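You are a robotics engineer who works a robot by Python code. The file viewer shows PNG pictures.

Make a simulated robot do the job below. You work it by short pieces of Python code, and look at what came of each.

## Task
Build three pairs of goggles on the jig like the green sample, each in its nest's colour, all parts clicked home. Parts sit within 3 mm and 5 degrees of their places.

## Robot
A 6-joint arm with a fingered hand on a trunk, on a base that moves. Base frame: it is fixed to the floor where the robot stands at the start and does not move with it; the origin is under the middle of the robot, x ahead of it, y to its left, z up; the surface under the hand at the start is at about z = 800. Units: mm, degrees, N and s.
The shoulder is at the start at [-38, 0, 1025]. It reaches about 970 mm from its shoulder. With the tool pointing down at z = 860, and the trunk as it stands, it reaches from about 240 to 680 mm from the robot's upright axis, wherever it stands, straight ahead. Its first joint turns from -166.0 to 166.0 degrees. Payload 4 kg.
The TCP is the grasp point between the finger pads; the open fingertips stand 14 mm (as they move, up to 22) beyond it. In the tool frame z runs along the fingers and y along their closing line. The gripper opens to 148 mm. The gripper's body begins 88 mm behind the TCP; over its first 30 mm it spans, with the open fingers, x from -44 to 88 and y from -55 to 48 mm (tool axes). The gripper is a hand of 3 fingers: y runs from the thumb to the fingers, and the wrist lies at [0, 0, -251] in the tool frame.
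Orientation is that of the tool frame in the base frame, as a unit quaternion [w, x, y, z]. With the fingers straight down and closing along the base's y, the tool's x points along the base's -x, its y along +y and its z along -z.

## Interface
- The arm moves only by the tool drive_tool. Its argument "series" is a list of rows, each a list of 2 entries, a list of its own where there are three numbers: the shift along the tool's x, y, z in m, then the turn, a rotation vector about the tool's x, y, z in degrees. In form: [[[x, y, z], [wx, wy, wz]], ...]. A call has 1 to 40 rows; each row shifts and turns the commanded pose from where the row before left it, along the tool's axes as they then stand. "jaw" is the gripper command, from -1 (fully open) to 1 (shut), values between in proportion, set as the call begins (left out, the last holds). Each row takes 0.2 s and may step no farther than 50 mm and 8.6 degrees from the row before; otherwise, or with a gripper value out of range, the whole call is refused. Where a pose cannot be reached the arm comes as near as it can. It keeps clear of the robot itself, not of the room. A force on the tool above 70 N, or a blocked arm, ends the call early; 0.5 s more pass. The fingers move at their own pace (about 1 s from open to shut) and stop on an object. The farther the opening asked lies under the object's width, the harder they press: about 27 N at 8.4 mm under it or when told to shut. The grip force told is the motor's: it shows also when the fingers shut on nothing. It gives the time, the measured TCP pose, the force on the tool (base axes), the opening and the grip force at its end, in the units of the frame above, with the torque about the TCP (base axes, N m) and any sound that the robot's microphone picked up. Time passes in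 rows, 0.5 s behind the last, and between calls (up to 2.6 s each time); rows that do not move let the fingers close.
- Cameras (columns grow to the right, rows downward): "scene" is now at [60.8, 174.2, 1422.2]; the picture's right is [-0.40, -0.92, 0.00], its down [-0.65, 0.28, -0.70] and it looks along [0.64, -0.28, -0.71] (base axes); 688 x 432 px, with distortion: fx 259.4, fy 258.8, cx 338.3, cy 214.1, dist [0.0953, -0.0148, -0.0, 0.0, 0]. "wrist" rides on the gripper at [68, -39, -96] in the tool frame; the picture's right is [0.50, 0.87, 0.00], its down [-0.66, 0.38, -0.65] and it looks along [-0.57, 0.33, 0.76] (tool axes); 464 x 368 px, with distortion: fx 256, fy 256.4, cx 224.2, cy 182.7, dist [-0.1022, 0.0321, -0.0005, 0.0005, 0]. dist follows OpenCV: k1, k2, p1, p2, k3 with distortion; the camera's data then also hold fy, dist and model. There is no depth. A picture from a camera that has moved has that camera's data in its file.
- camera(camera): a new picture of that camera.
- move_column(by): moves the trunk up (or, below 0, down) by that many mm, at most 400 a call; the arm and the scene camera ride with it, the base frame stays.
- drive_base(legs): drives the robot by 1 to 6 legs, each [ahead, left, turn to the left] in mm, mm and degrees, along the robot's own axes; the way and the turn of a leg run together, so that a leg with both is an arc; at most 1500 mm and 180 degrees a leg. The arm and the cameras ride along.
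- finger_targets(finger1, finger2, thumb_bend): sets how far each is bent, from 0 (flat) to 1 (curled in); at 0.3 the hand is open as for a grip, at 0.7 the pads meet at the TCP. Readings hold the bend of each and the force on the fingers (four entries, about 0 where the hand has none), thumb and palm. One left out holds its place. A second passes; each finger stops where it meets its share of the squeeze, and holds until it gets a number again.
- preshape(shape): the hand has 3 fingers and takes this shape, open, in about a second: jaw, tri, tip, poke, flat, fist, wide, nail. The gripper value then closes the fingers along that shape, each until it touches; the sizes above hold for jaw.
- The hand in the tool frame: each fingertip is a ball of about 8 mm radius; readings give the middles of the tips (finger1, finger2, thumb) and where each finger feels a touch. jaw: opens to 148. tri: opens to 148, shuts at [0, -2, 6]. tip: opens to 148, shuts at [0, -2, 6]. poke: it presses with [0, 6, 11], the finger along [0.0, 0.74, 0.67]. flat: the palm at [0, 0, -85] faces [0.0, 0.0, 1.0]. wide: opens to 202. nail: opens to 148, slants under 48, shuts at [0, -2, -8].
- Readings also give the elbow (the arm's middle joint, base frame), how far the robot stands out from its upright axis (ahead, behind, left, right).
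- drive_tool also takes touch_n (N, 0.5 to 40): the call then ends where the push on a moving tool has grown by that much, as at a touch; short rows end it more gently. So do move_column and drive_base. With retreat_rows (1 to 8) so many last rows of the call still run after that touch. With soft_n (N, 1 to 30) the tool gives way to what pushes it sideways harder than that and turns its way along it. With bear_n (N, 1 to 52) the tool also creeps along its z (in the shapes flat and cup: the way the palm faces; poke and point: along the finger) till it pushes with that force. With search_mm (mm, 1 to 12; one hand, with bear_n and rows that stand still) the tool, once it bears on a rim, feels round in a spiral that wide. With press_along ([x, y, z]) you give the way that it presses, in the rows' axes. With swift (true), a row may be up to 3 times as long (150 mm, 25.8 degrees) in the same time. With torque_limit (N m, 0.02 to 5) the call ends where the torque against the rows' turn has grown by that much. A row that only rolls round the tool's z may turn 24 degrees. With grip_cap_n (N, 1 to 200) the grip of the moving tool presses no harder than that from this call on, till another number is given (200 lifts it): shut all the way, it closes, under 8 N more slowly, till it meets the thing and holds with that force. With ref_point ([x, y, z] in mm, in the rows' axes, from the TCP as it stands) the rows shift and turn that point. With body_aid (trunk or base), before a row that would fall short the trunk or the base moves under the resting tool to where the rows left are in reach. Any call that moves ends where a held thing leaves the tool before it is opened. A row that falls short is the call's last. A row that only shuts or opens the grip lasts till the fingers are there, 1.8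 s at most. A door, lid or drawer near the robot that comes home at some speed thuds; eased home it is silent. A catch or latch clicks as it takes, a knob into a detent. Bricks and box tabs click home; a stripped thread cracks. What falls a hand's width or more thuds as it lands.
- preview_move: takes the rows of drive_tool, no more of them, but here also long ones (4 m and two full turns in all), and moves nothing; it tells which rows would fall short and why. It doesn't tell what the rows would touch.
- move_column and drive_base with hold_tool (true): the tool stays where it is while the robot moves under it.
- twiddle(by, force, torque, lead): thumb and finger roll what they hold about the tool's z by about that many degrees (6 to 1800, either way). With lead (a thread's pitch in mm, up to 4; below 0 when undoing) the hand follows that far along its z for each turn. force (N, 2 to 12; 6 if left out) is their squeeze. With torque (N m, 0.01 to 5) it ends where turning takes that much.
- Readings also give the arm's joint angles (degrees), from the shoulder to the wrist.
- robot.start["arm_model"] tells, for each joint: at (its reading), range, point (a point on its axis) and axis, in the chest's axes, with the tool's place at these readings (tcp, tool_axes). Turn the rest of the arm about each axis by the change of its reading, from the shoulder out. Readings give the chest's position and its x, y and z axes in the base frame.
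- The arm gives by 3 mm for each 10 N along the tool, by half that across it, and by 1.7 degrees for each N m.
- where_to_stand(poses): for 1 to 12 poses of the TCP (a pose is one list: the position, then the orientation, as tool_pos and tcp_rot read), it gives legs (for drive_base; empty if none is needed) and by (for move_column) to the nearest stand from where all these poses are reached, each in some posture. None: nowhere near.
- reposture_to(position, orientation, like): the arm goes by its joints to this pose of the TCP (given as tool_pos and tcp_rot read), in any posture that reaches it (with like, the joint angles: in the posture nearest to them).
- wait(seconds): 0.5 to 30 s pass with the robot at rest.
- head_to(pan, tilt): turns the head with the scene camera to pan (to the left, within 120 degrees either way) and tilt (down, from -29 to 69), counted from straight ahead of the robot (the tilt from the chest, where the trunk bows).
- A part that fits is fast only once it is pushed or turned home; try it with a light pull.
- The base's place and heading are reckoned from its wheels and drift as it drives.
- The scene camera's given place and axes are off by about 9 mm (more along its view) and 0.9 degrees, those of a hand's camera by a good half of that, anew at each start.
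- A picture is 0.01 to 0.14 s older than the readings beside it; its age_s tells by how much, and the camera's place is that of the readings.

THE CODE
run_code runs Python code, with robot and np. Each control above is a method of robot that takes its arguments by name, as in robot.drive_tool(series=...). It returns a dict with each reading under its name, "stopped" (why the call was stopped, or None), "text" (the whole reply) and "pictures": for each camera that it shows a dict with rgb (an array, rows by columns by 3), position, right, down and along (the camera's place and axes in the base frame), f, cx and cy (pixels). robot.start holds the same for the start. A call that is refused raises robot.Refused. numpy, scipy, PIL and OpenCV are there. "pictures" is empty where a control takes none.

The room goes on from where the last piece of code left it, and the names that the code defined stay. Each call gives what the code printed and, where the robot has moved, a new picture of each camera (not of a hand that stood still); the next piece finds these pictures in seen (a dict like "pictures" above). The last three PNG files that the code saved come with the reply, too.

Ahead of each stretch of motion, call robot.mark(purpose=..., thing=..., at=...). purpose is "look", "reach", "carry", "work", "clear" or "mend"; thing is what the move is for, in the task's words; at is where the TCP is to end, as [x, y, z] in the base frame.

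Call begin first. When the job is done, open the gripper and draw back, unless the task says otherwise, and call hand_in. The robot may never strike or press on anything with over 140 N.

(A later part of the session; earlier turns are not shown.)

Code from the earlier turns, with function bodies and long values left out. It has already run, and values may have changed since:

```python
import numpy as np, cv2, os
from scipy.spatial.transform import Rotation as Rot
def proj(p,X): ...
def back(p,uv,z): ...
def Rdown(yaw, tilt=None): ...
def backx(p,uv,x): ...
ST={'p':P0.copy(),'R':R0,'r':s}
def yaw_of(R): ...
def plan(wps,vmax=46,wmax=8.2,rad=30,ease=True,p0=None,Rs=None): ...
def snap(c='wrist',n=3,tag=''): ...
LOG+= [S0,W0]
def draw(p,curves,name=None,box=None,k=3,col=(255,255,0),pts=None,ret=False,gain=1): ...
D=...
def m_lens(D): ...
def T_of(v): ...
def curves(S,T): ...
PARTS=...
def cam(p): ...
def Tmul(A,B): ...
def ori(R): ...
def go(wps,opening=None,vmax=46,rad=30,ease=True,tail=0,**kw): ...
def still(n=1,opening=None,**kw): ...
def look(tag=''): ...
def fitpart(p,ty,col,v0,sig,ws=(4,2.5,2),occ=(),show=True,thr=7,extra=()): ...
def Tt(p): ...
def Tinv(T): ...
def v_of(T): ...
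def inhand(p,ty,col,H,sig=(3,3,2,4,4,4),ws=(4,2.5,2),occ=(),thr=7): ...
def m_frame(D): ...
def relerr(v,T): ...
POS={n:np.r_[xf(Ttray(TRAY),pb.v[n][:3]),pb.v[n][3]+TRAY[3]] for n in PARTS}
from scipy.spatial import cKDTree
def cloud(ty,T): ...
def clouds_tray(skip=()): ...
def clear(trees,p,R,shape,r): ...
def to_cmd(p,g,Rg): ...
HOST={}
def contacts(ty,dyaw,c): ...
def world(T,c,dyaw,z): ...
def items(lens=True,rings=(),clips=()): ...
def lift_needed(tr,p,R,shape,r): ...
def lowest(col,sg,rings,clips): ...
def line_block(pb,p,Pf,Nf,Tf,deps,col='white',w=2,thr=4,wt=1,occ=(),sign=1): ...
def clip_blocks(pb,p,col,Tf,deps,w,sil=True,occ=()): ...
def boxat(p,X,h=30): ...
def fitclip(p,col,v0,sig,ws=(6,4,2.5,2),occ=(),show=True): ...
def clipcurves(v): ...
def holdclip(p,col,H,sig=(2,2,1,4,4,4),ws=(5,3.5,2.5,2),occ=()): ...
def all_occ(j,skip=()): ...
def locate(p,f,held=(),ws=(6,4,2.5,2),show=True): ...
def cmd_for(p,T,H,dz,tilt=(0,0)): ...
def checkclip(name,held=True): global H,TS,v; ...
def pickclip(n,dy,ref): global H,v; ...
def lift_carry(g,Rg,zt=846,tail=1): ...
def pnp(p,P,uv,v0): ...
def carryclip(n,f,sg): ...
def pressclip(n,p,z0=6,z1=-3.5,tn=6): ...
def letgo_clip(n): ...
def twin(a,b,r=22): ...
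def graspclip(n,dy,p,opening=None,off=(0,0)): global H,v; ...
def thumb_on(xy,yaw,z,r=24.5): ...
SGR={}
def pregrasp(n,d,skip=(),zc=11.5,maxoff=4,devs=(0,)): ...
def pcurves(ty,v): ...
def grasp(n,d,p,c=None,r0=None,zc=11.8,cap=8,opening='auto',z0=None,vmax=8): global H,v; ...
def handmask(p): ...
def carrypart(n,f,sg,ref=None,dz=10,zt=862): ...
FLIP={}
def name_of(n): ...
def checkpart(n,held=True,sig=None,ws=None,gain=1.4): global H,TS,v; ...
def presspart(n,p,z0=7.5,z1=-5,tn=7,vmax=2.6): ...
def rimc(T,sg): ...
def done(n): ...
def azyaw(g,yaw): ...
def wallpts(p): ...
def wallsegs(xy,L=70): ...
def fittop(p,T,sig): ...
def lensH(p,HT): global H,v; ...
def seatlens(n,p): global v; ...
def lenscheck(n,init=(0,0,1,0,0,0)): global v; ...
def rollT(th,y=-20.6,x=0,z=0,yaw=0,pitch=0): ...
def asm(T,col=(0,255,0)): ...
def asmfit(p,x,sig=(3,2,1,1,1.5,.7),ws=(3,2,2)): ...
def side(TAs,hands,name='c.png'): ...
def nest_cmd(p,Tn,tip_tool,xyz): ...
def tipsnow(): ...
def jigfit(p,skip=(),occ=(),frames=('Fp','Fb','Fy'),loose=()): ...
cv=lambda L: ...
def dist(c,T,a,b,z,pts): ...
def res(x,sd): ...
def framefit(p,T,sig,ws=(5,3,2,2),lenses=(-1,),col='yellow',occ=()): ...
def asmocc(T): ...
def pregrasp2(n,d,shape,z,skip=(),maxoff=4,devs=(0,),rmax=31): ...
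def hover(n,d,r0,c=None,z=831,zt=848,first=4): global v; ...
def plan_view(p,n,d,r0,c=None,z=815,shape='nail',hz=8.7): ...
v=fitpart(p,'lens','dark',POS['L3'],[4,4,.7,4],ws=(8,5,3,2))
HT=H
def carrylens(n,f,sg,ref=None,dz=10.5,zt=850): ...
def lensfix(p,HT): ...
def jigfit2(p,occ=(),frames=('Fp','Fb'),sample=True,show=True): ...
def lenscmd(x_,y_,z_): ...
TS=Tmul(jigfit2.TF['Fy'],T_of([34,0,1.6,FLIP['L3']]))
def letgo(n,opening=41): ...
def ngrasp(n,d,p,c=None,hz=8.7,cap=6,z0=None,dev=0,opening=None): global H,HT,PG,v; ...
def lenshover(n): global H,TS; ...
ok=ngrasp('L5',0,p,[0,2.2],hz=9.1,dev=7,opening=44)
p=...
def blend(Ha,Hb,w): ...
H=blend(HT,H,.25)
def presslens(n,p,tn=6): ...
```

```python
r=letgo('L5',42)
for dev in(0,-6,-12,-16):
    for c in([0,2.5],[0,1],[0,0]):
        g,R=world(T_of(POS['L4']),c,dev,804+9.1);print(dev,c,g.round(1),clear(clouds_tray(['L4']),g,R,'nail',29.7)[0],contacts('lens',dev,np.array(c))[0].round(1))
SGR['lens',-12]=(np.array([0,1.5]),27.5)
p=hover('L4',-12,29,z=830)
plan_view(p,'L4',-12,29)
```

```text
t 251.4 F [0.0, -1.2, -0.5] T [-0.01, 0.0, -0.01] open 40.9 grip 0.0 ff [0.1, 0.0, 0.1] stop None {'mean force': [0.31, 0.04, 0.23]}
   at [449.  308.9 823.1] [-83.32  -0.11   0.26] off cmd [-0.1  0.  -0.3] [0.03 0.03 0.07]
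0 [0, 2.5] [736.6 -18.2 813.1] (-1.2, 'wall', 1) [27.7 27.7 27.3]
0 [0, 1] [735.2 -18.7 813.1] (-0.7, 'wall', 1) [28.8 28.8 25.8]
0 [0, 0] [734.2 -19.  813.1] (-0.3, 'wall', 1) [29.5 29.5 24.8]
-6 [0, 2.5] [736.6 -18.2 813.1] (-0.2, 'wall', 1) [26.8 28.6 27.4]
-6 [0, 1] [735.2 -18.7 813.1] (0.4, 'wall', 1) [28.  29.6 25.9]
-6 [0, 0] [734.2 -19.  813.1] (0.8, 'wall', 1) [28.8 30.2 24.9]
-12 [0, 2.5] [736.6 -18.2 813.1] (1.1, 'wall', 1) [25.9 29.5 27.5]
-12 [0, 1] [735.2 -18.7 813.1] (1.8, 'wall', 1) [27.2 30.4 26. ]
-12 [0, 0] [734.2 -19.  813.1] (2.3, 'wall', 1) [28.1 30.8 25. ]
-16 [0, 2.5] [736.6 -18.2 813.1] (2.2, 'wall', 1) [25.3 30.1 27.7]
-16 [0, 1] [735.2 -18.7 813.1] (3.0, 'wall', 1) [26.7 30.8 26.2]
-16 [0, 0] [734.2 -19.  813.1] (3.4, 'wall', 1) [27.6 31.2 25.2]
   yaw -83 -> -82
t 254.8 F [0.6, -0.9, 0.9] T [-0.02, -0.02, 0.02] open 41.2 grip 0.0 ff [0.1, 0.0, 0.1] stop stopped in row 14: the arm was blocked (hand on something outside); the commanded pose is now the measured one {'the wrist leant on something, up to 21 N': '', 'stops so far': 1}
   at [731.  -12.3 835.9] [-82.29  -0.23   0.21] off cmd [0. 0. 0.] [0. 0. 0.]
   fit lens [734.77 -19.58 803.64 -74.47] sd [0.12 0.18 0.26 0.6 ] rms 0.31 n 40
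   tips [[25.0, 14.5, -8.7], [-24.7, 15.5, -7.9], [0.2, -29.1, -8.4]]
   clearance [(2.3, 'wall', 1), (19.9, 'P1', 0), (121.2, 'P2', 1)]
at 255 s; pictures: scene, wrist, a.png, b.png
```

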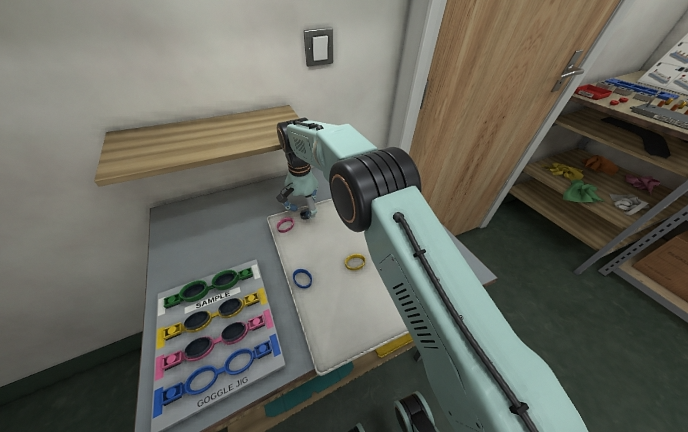

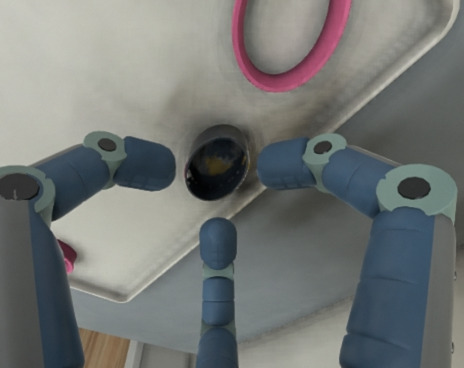

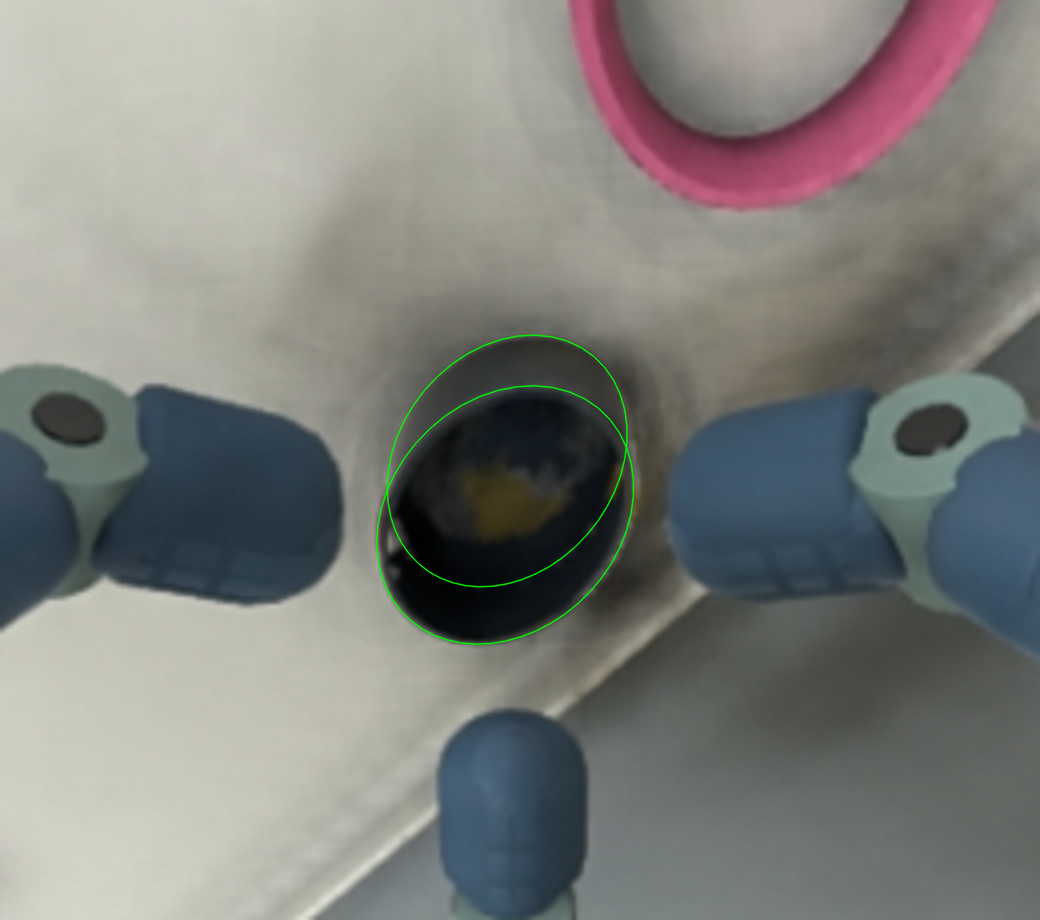

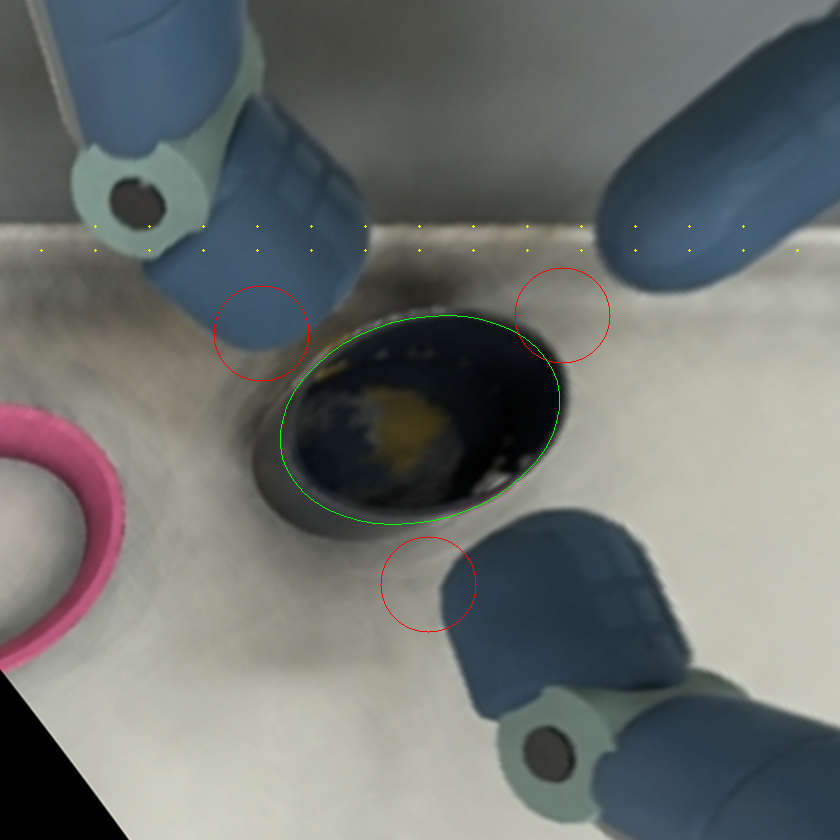

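```python
import inspect, types
names=[k for k,v in globals().items() if isinstance(v,types.FunctionType)]
from PIL import Image
s=robot.camera(camera='scene')['pictures']['scene'];Image.fromarray(s['rgb']).resize((1376,864),Image.LANCZOS).save('s.png')
w_=robot.camera(camera='wrist')['pictures']['wrist'];Image.fromarray(w_['rgb']).resize((928,736),Image.LANCZOS).save('w.png')
```

```text
at 255 s; pictures: s.png, w.png
```

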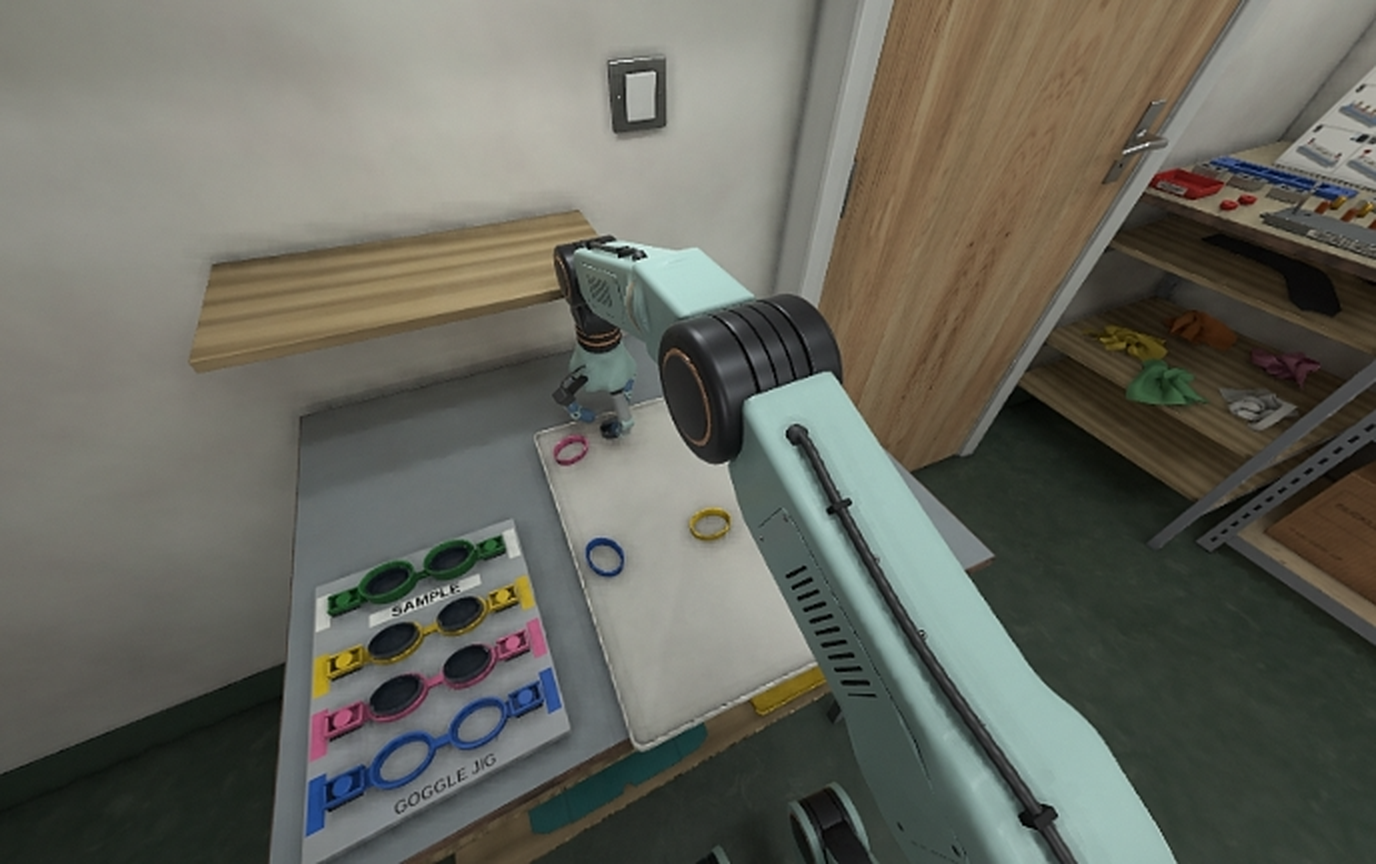

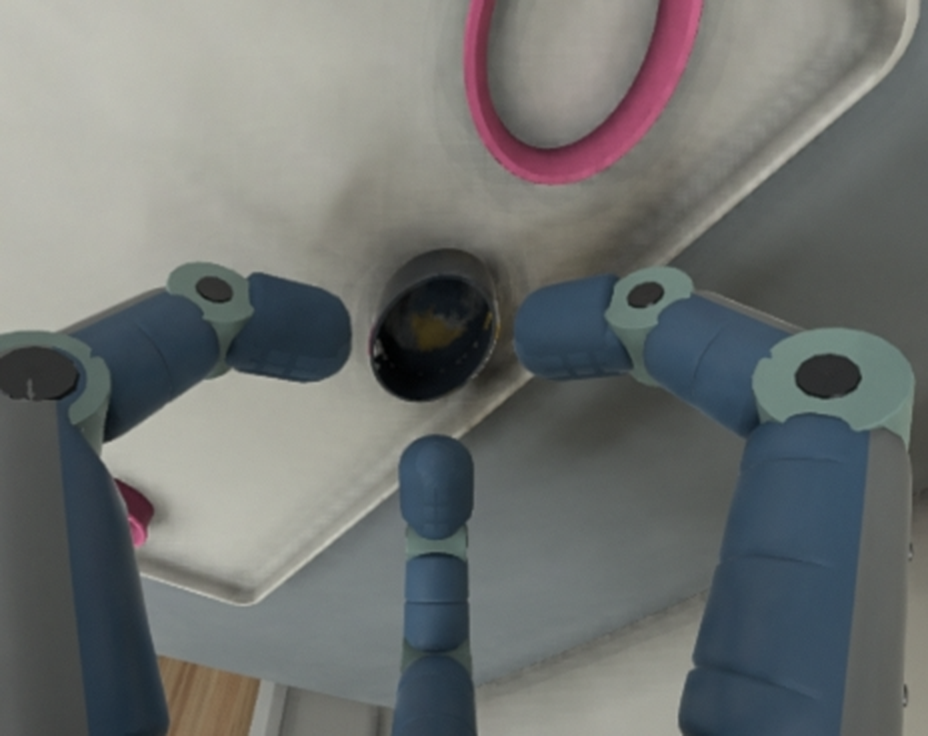

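```python
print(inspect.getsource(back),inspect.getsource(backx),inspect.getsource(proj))
ps=snap('scene',5);C=cam(ps)
draw(C,[],'a.png',box=(240,90,350,240),k=7,gain=1.2,pts=[ST['q'],ST['q']+[0,0,251],ST['q']+[0,0,200],ST['q']+[0,0,150]])
draw(C,[],'b.png',box=(80,90,320,230),k=5,gain=1.2)
print(C['position'])
for uv in [(150.5,208),(250,185)]: print(uv,back(C,uv,800))
```

```text
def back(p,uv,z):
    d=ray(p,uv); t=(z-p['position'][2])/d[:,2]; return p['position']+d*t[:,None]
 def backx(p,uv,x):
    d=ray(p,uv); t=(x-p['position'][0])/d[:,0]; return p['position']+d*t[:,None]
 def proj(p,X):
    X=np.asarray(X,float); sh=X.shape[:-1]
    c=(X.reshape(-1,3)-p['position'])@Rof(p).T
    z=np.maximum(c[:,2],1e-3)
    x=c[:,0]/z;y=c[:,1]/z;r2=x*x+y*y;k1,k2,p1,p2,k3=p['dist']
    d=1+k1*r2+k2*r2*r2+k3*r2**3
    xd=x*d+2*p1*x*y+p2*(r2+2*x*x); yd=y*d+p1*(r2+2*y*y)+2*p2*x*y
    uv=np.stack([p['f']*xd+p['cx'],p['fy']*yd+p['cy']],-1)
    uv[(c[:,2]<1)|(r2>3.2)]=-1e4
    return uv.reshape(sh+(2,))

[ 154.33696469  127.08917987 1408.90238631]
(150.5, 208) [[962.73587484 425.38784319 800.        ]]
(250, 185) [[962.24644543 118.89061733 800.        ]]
at 255 s; pictures: a.png, b.png
```

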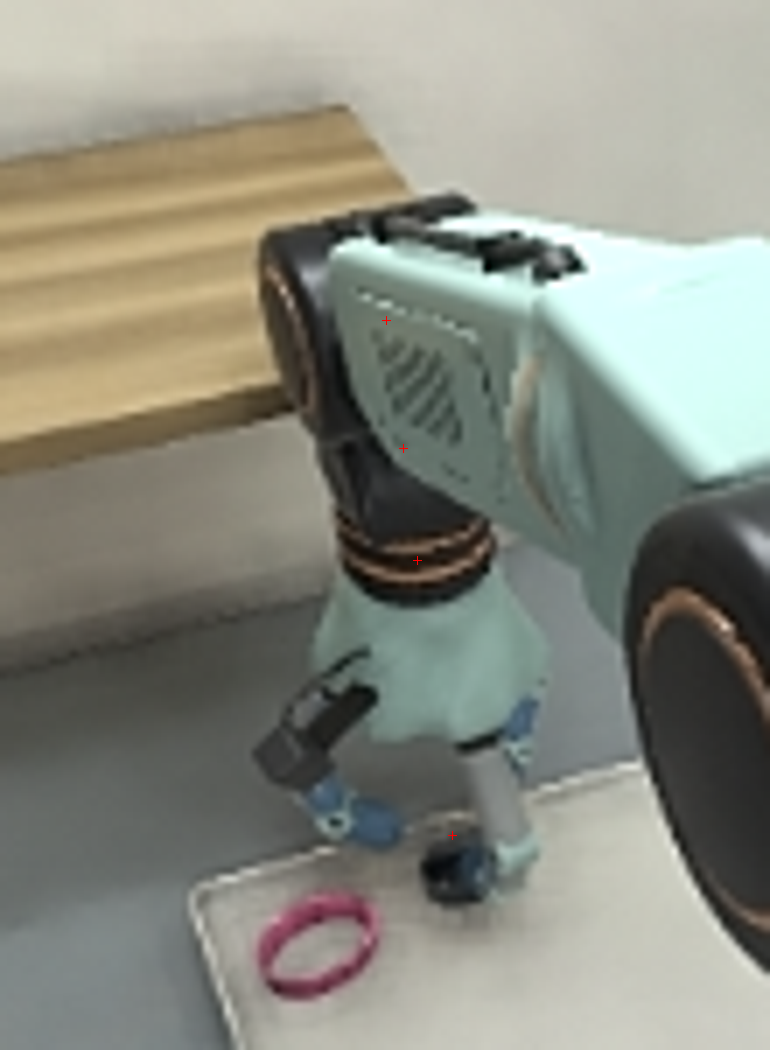

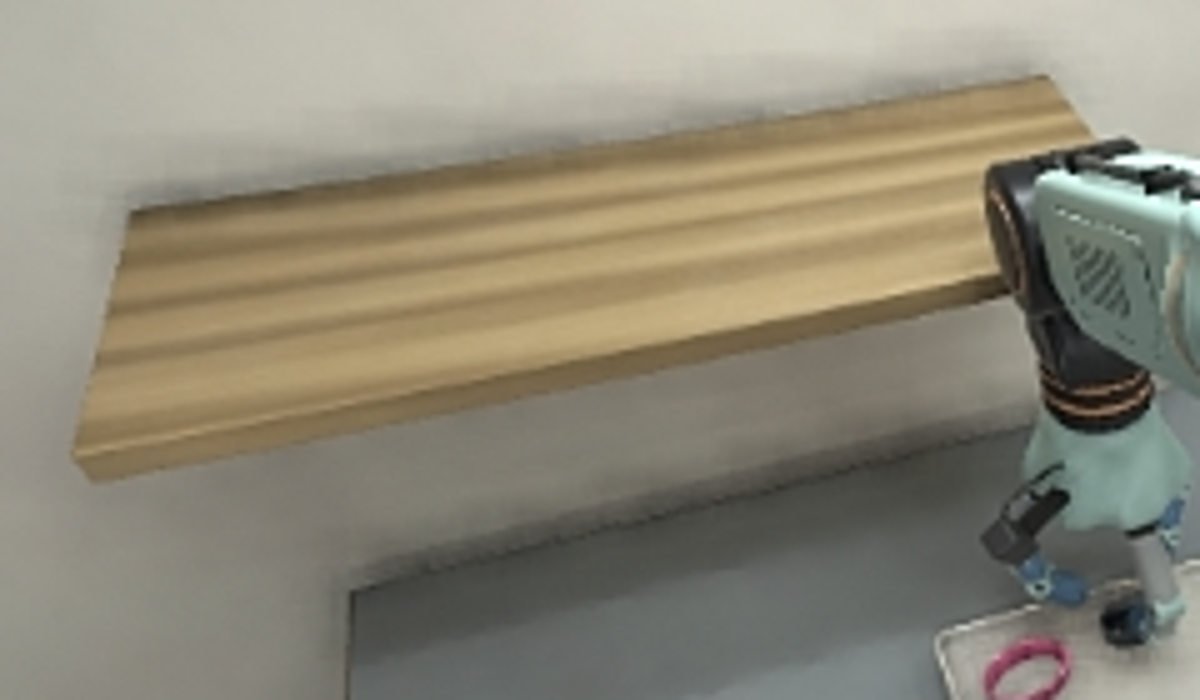

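```python
for xw in (962,975,990):
    b=backx(C,[(105.6,131.8),(288.8,104.6)],xw);z=b[:,2].mean();print(xw,b.round(0),back(C,[(94.2,180.6),(277.6,144)],z).round(0),backx(C,(99,186.4),back(C,(94.2,180.6),z)[0,0]).round(0))
sc=[q for q in LOG if q['cam']=='scene'];print([(q['id'],np.round(q['position']).tolist()) for q in sc])
draw(cam(sc[0]),[],'a.png',k=2,gain=1.1)
```

```text
962 [[ 962.  403. 1057.]
 [ 962.  -62. 1061.]] [[ 746.  396. 1059.]
 [ 755.   28. 1059.]] [[ 746.  397. 1044.]]
975 [[ 975.  407. 1051.]
 [ 975.  -65. 1056.]] [[ 755.  401. 1054.]
 [ 765.   27. 1054.]] [[ 755.  401. 1039.]]
990 [[ 990.  413. 1045.]
 [ 990.  -69. 1049.]] [[ 766.  406. 1047.]
 [ 776.   25. 1047.]] [[ 766.  406. 1032.]]
[(0, [61.0, 174.0, 1422.0]), (3, [61.0, 174.0, 1422.0]), (5, [61.0, 174.0, 1422.0]), (7, [61.0, 174.0, 1422.0]), (9, [61.0, 174.0, 1422.0]), (11, [61.0, 174.0, 1422.0]), (13, [149.0, 125.0, 1422.0]), (25, [149.0, 125.0, 1422.0]), (43, [149.0, 125.0, 1422.0]), (80, [149.0, 125.0, 1422.0]), (117, [148.0, 124.0, 1422.0]), (120, [148.0, 125.0, 1422.0]), (122, [149.0, 125.0, 1422.0]), (125, [149.0, 125.0, 1422.0]), (137, [149.0, 125.0, 1422.0]), (152, [148.0, 125.0, 1422.0])]
at 255 s; pictures: a.png
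```

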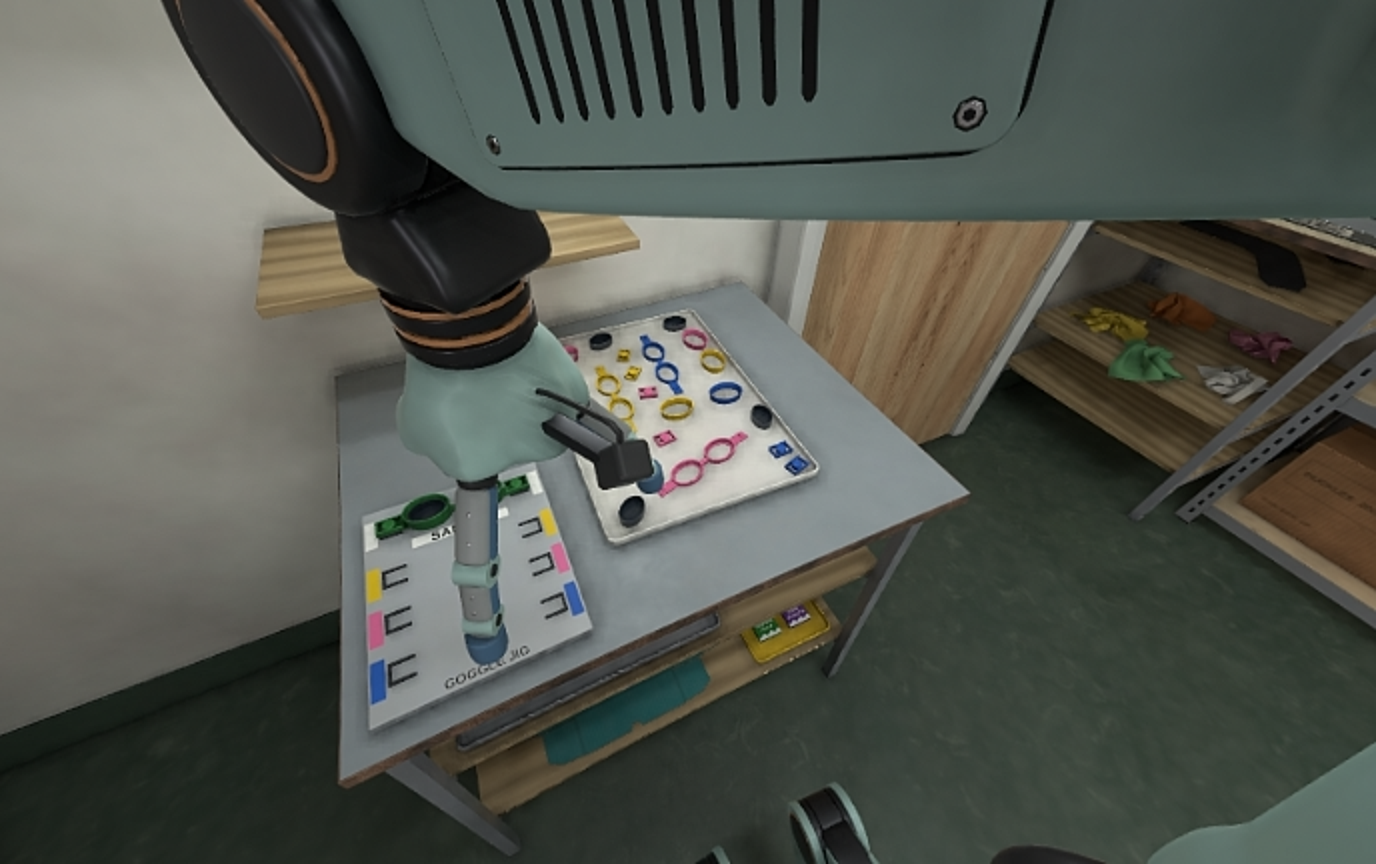

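```python
n='L4';p=look();v=fitpart(p,'lens','dark',POS[n],[3,3,.7,3],ws=(6,4,2.5,2));POS[n]=v
g,Rg=to_cmd(p,*world(T_of(v),[0,1.0],-11,v[2]+8.3))
TIL=Rot.from_euler('y',-6,degrees=True);Rt=TIL*Rg;g=g+[.8,0,0]
print(g,ori(Rt),'wrist',g+Rt.apply([0,0,-251]));print(clear(clouds_tray([n]),g,Rt,'nail',30),clear({'l':cKDTree(cloud('lens',T_of(v)))},g,Rt,'nail',30))
print((g+Rt.apply(np.array(ST['r']['fingertips']))).round(1))
print(robot.preview_move(series=plan([(g+[-1,0,16],Rt),(g,Rt)],vmax=8,wmax=3,rad=4,p0=ST['c'],Rs=ST['cR']))['text'])
```

```text
fit lens [734.78 -19.62 803.58 -74.57] sd [0.12 0.18 0.26 0.59] rms 0.31 n 40
[736.54675475 -19.35161074 811.87702184] [-85.55   5.99  -0.  ] wrist [ 710.31011047  -19.35161074 1061.50201757]
[(3.5, 'wall', 1), (18.7, 'P1', 0), (120.5, 'P2', 1)] [(-0.1, 'l', 1)]
[[748.1   6.7 821.8]
 [753.  -42.8 821.5]
 [706.8 -21.4 817.2]]
every row is in reach
fingertips at the last pose, as now bent (base frame): [[749.0, 6.0, 822.0], [753.0, -43.0, 822.0], [707.0, -22.0, 817.0]]
at 255 s; pictures: scene, wrist
```

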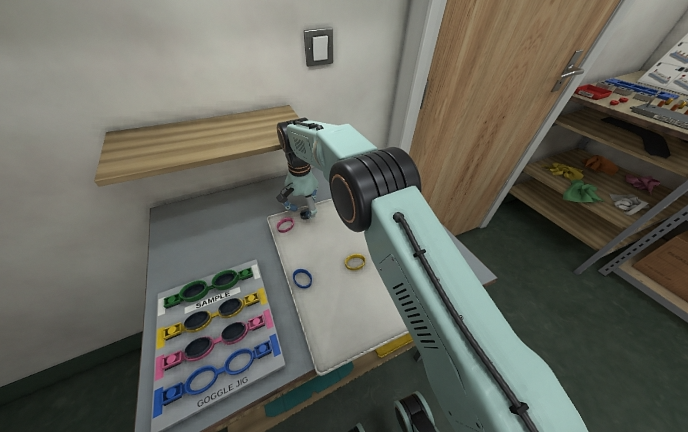

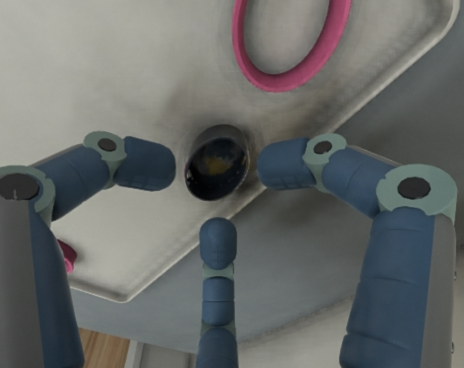

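```python
tl_={'l':cKDTree(cloud('lens',T_of(v)))};tw_=clouds_tray([n])
best=max(((min(clear(tl_,g+[a,b,0],Rt,'nail',31)[0][0],clear(tw_,g+[a,b,0],Rt,'nail',31)[0][0]-.5),a,b) for a in np.arange(-2,3.1,.5) for b in np.arange(-3,3.1,.5)))
print(best);g=g+[best[1],best[2],0]
robot.mark(purpose='reach',thing=name_of(n),at=list(g))
r=go([(g+[-1,0,16],Rt),(g,Rt)],vmax=7,rad=4,opening=45)
print(r['text'][-400:] if r['stopped'] else r['fingertips'])
p=look();v=fitpart(p,'lens','dark',v,[2,2,.4,2]);draw(cam(p),pcurves('lens',v),'a.png',box=(120,80,330,270),k=5,col=(0,255,0),gain=1.3)
```

```text
(2.2, np.float64(1.0), np.float64(-1.5))
t 256.5 F [0.0, -0.5, 0.3] T [0.03, -0.01, 0.0] open 46.7 grip 0.0 ff [0.0, 0.0, 0.0] stop None {'stopped': None, 'time': 256.5, 'tool_pos': [737.0, -20.6, 811.5], 'tcp_rot': [0.036, 0.678, 0.733, 0.032], 'wrist_force': [0.0, -0.5, 0.3], 'wrist_torque': [0.03, -0.01, 0.0], 'opening': 46.7, 'finger_force': 0.0, 'shape': 'nail', 'bend': [0.62, 0.62, 0.5], 'finger forces': [0.0, 0.0, 0.1, 0.0, 0.0, 0.0], 'fingertips': [[26.4, 16.5, -7.5], [-26.0, 15.4, -8.2], [0.0, -30.4, -8.0]], 'joint angles': [-2.6, 48.0, 0.0, 58.6, -0.9, 57.0, -1.4], 'elbow': [388.4, -34.7, 1186.2], 'trunk travel left (down, up)': [-175.0, 142.0], 'robot x, y, heading': [90.1, -48.7, 0.3], 'stands out': [698.0, 313.0, 358.0, 260.0], 'chest position': [19.5, -48.5, 1030.3], 'chest axes': [[0.9823, -0.0004, -0.1874], [0.0004, 1.0, 0.0], [0.1874, -0.0001, 0.9823]], 'head pan, tilt': [-23.4, 45.5], 'stops so far': 1}
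   at [737.4 -19.6 810.5] [-85.67   5.59  -0.08] off cmd [-0.1  1.2 -1.4] [-0.12 -0.4  -0.08]
[[26.4, 16.5, -7.5], [-26.0, 15.4, -8.2], [0.0, -30.4, -8.0]]
   fit lens [734.93 -19.04 802.61 -75.45] sd [0.1  0.14 0.2  0.6 ] rms 0.76 n 37
at 256 s; pictures: scene, wrist, a.png
```

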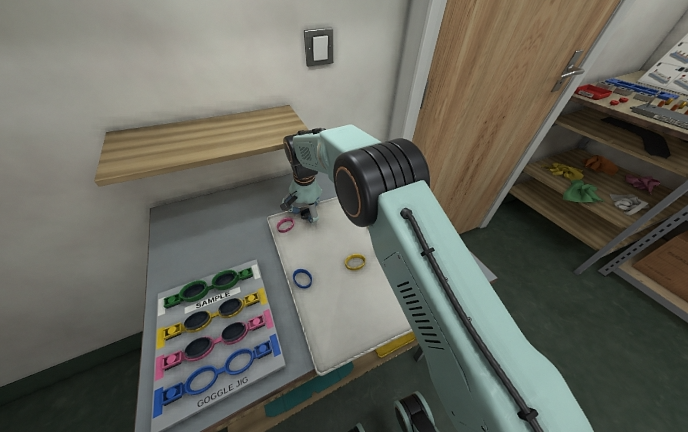

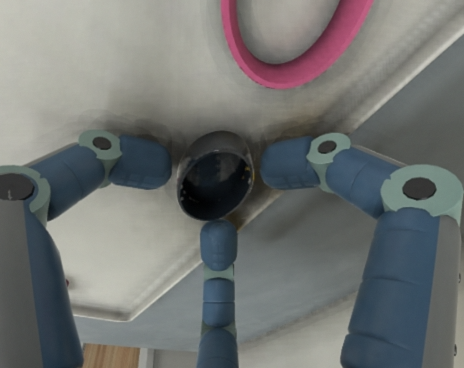

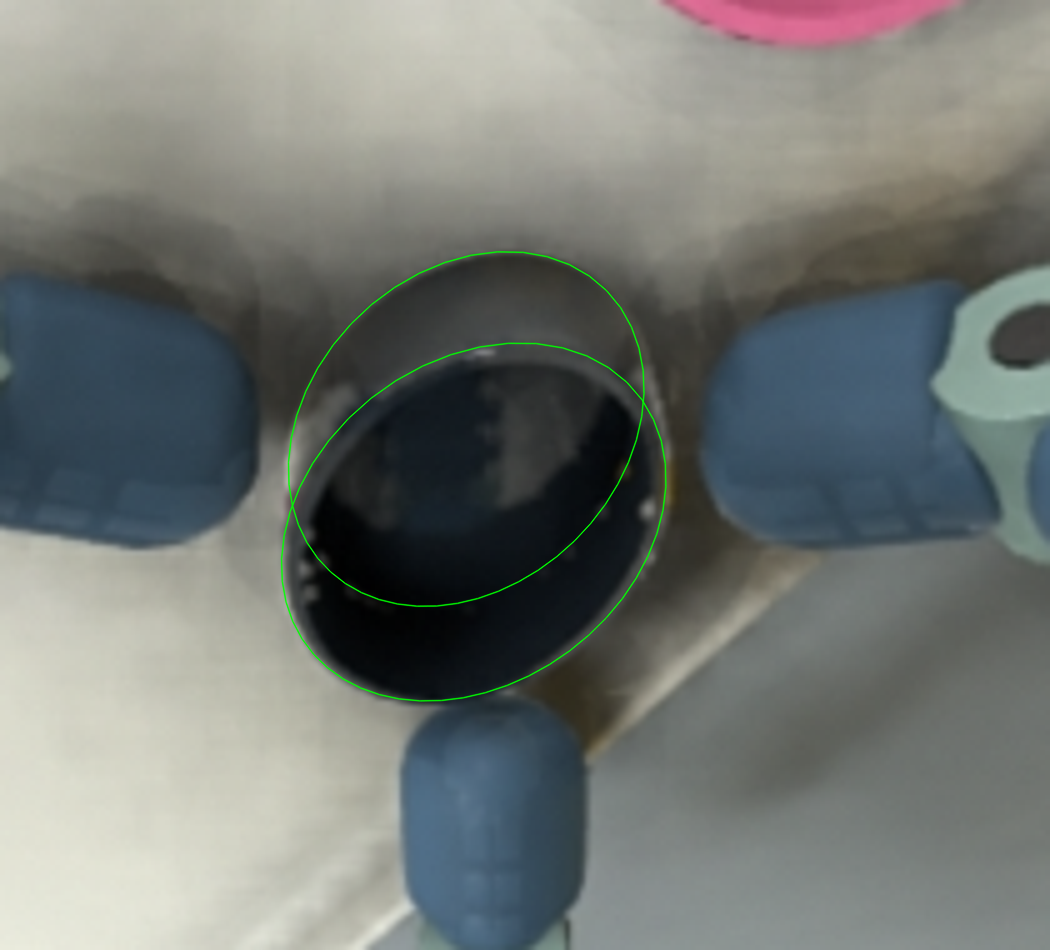

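```python
s=robot.start
c=ST['c'].copy();e=c+[-33,0,.6];Ru=Rdown(-82)
robot.mark(purpose='reach',thing=name_of(n),at=list(e))
Rm=Rot.from_euler('y',-4,degrees=True)*Rdown(-85)
r=go([(c+[-14,0,0],Rm),(e,Ru),(e+[3.5,0,0],Ru)],vmax=8,rad=1)
p=look();v0=v+np.r_[-28,0,0,2];v=fitpart(p,'lens','dark',v0,[4,4,.5,5],ws=(9,6,4,2.5,2));draw(cam(p),pcurves('lens',v),'a.png',box=(120,80,330,270),k=5,col=(0,255,0),gain=1.3)
H=Tmul(Tinv(Tt(p)),T_of(v));print(H[0].round(1),v[3]-yaw_of(p['qR']))
```

```text
t 258.0 F [-0.4, 0.2, 0.3] T [0.0, -0.01, -0.01] open 46.7 grip 0.1 ff [0.0, 0.0, 0.1] stop None {'stops so far': 1}
   at [708.9 -20.2 812.5] [-82.07  -0.23  -0.09] off cmd [0.9 0.7 0. ] [-0.07 -0.23 -0.09]
   fit lens [712.19 -19.39 802.24 -71.24] sd [0.12 0.14 0.21 0.6 ] rms 0.32 n 32
[ 0.4  3.4 10.3] 10.82939291070494
at 258 s; pictures: scene, wrist, a.png
```

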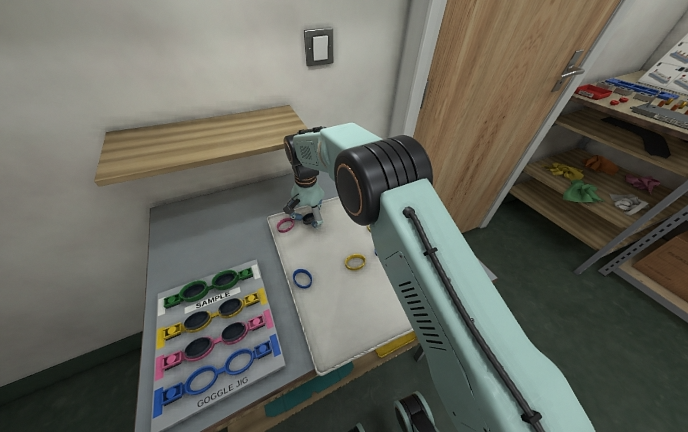

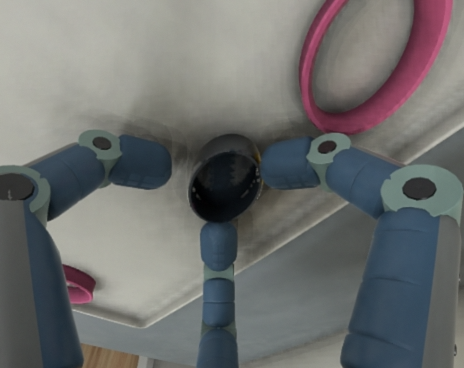

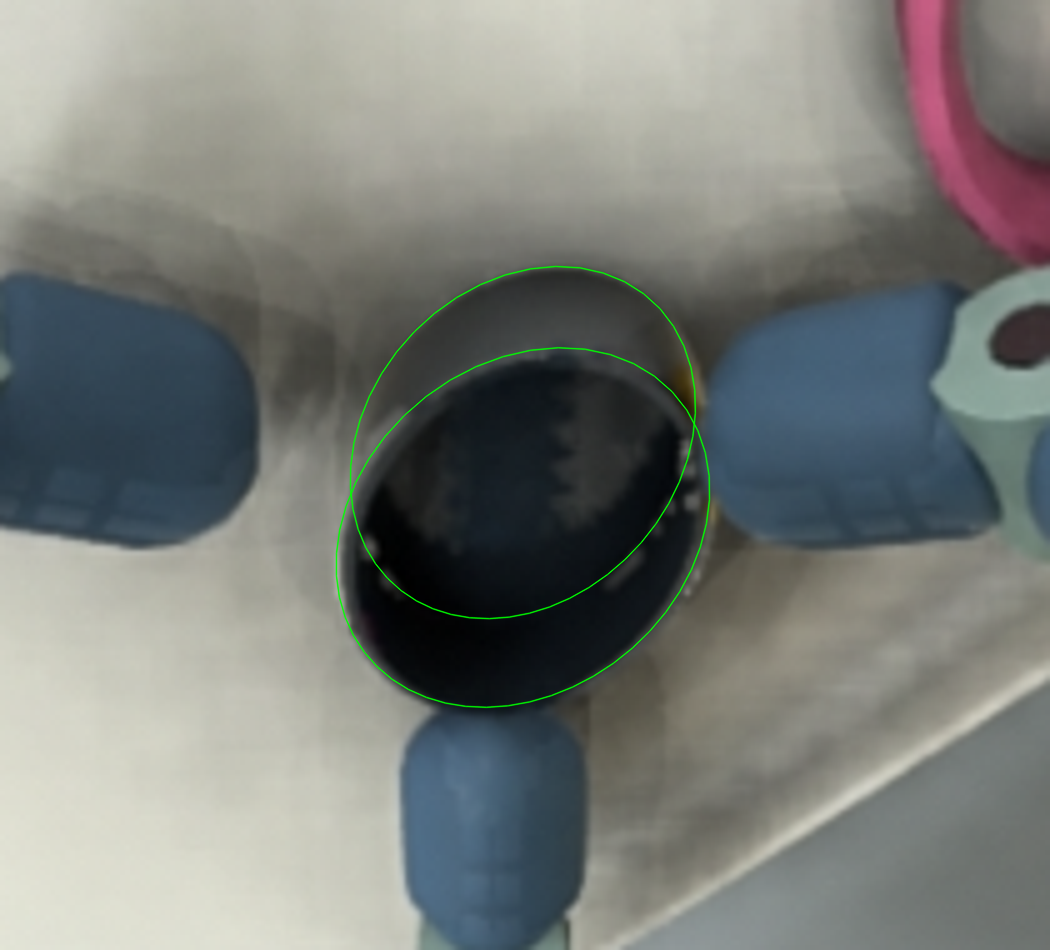

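```python
vp=fitpart(p,'ring','pink',np.r_[POS['P1'][:2],v[2],POS['P1'][3]],[4,4,.3,4],ws=(12,8,5,3));draw(cam(p),pcurves('ring',vp),'a.png',k=2,col=(0,255,0))
POS['P1']=np.r_[vp[:2],803.6,vp[3]]
for dev in(0,-4,-8):
    g,Rg=world(T_of(v),[0,1.5],dev,803.6+8.8);print(dev,g.round(1),clear(clouds_tray([n]),g,Rg,'nail',31)[:1],clear(clouds_tray([n]),g,Rg,'nail',27.5)[:1])
```

```text
fit ring [714.48  57.75 802.27 -62.57] sd [0.07 0.04 0.1  0.26] rms 0.63 n 87
0 [713.6 -18.9 812.4] [(0.9, 'P1', 0)] [(1.7, 'P1', 0)]
-4 [713.6 -18.9 812.4] [(1.4, 'P1', 0)] [(2.2, 'P1', 0)]
-8 [713.6 -18.9 812.4] [(2.3, 'P1', 0)] [(3.0, 'P1', 0)]
at 258 s; pictures: a.png
```

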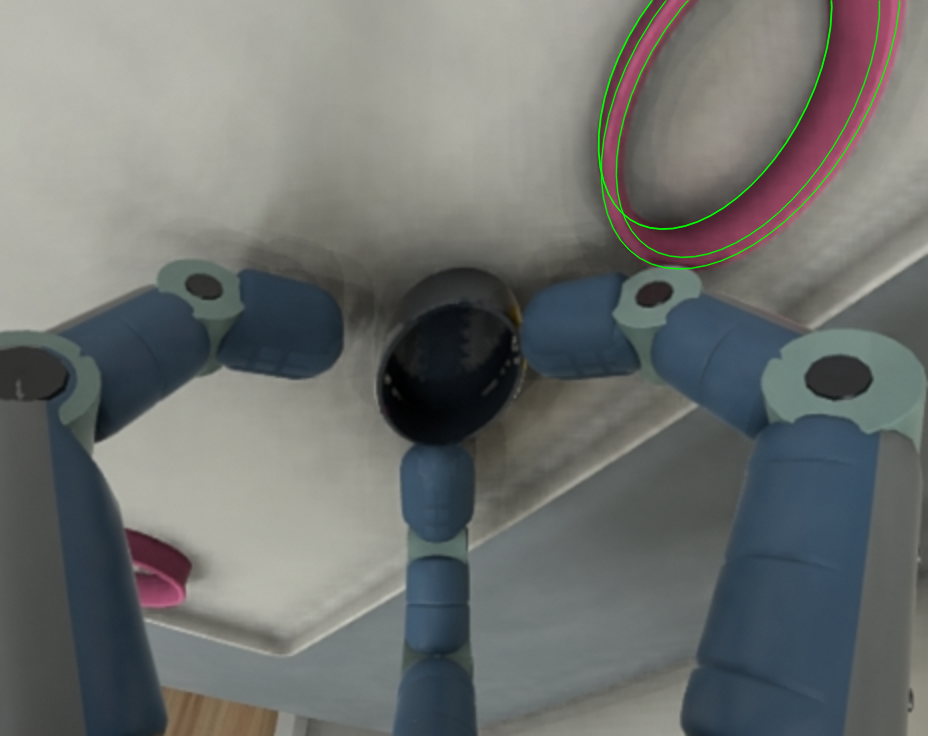

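```python
def nclose(n,d,p,c=None,hz=8.9,dev=0,cap=6):
    global H,v,PG,HT
    ty,col=PARTS[n][:2];c=SGR[ty,d][0] if c is None else np.array(c,float)
    g,Rg=to_cmd(p,*world(T_of(v),c,d+dev,v[2]+hz));c0=ST['c'].copy();q0=p['q'].copy();vh=v.copy()
    r=go([(g,Rg)],vmax=5,wmax=4) if False else go([(g,Rg)],vmax=4)
    p=look();vv=vh+np.r_[p['q']-(q0+g-c0),0]
    v=fitpart(p,ty,col,vv,[1.5,1.5,.3,2]);H=Tmul(Tinv(Tt(p)),T_of(v));print('   before',H[0].round(1))
    r=still(2,opening=0,grip_cap_n=cap)
    p=look();PG=p;H,v=inhand(p,ty,col,H,(2,2,.15,4,.3,.3),ws=(6,4,2.5,2));HT=H
    draw(cam(p),pcurves(ty,v),'c.png',(140,110,300,250),6,(0,255,0),gain=1.4);print('   tips',r['fingertips'])
    return r['finger_force']>2 and min(r['finger forces'][:2]+r['finger forces'][4:5])>.8
ok=nclose(n,0,p,c=[0,1.8],hz=9.0,dev=-4);print(ok)
```

```text
t 259.1 F [0.2, 0.3, 0.7] T [0.0, 0.0, 0.02] open 46.7 grip 0.0 ff [0.1, 0.0, 0.0] stop None {'stops so far': 1}
   at [711.9 -18.7 810.7] [-74.92  -0.33  -0.03] off cmd [-1.2  0.7 -0.5] [ 0.25 -0.33 -0.03]
   fit lens [710.16 -19.36 801.9  -71.22] sd [0.1  0.11 0.19 0.58] rms 0.45 n 34
   before [-0.2 -1.8  8.8]
t 260.3 F [-0.6, 1.0, 0.9] T [0.01, 0.0, -0.01] open 34.2 grip 4.2 ff [3.6, 3.1, 4.0] stop None {'mean force': [0.22, 0.07, 0.48], 'touch': [[18.3, 7.1, -3.3], [-18.4, 6.1, -2.8], [0.4, -20.7, -5.2]], 'stops so far': 1}
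   at [711.7 -18.8 810.9] [-74.94  -0.32  -0.04] off cmd [-1.3  0.7 -0.3] [ 0.23 -0.32 -0.04]
   fit lens [708.11 -19.91 802.25 -70.52  -0.03  -0.41] sd [0.11 0.12 0.13 0.78 0.3  0.27] rms 0.58 n 26
   in hand [-0.18 -3.77  8.7 ] angles [ 4.42  0.29 -0.48]
   tips [[21.5, 12.0, -7.6], [-21.0, 12.5, -8.0], [-0.1, -27.1, -8.6]]
True
at 260 s; pictures: scene, wrist, c.png
```

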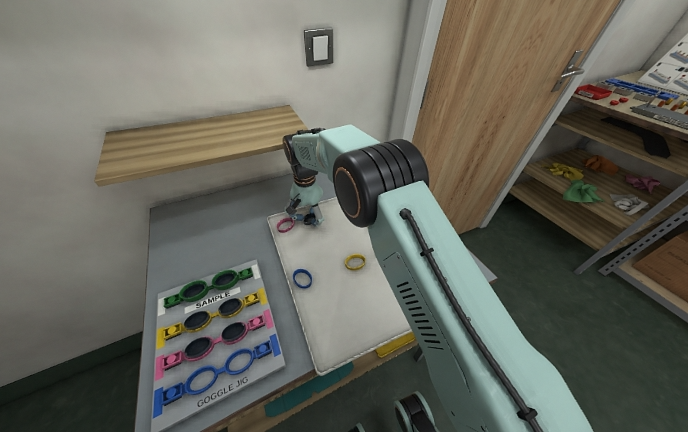

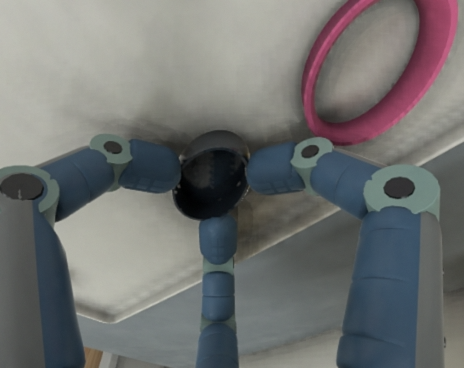

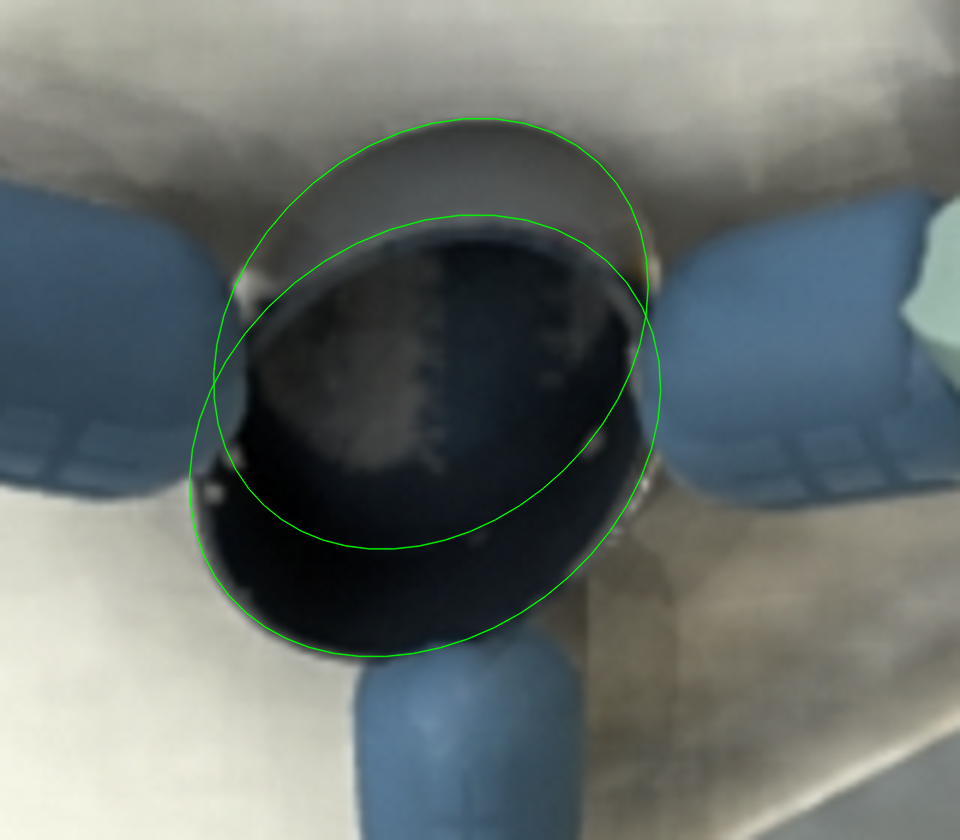

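```python
r=carrylens(n,'Fb',-1)
if not r['stopped']: p,e=lenshover(n)
```

```text
yaw -82 -> -93
t 263.9 F [0.2, 0.4, -0.1] T [-0.01, 0.0, 0.02] open 33.5 grip 4.3 ff [3.2, 3.0, 4.4] stop None {'touch': [[17.9, 5.6, -2.9], [-18.0, 6.0, -3.1], [0.1, -21.0, -5.3]], 'stops so far': 1}
   at [387.1 306.9 834.2] [-93.13  -0.52   0.36] off cmd [-2.3 -0.1  1.1] [ 0.21 -0.22 -0.11]
   shift in hand [-0.85 -0.08  0.07] n 14
   jig [446.25 275.14 811.45 -88.71  -0.02   0.05] {'Fp': [-0.27, -0.26, -0.02], 'Fb': [0.28, -0.35, -0.08], 'Fy': [-0.04, -0.41, 0.03]} 0.31 350
   part in its place: along -0.35 across -2.33 up 12.28 yaw 0.15 tilt -0.2 -0.2
at 264 s; pictures: scene, wrist, a.png
```

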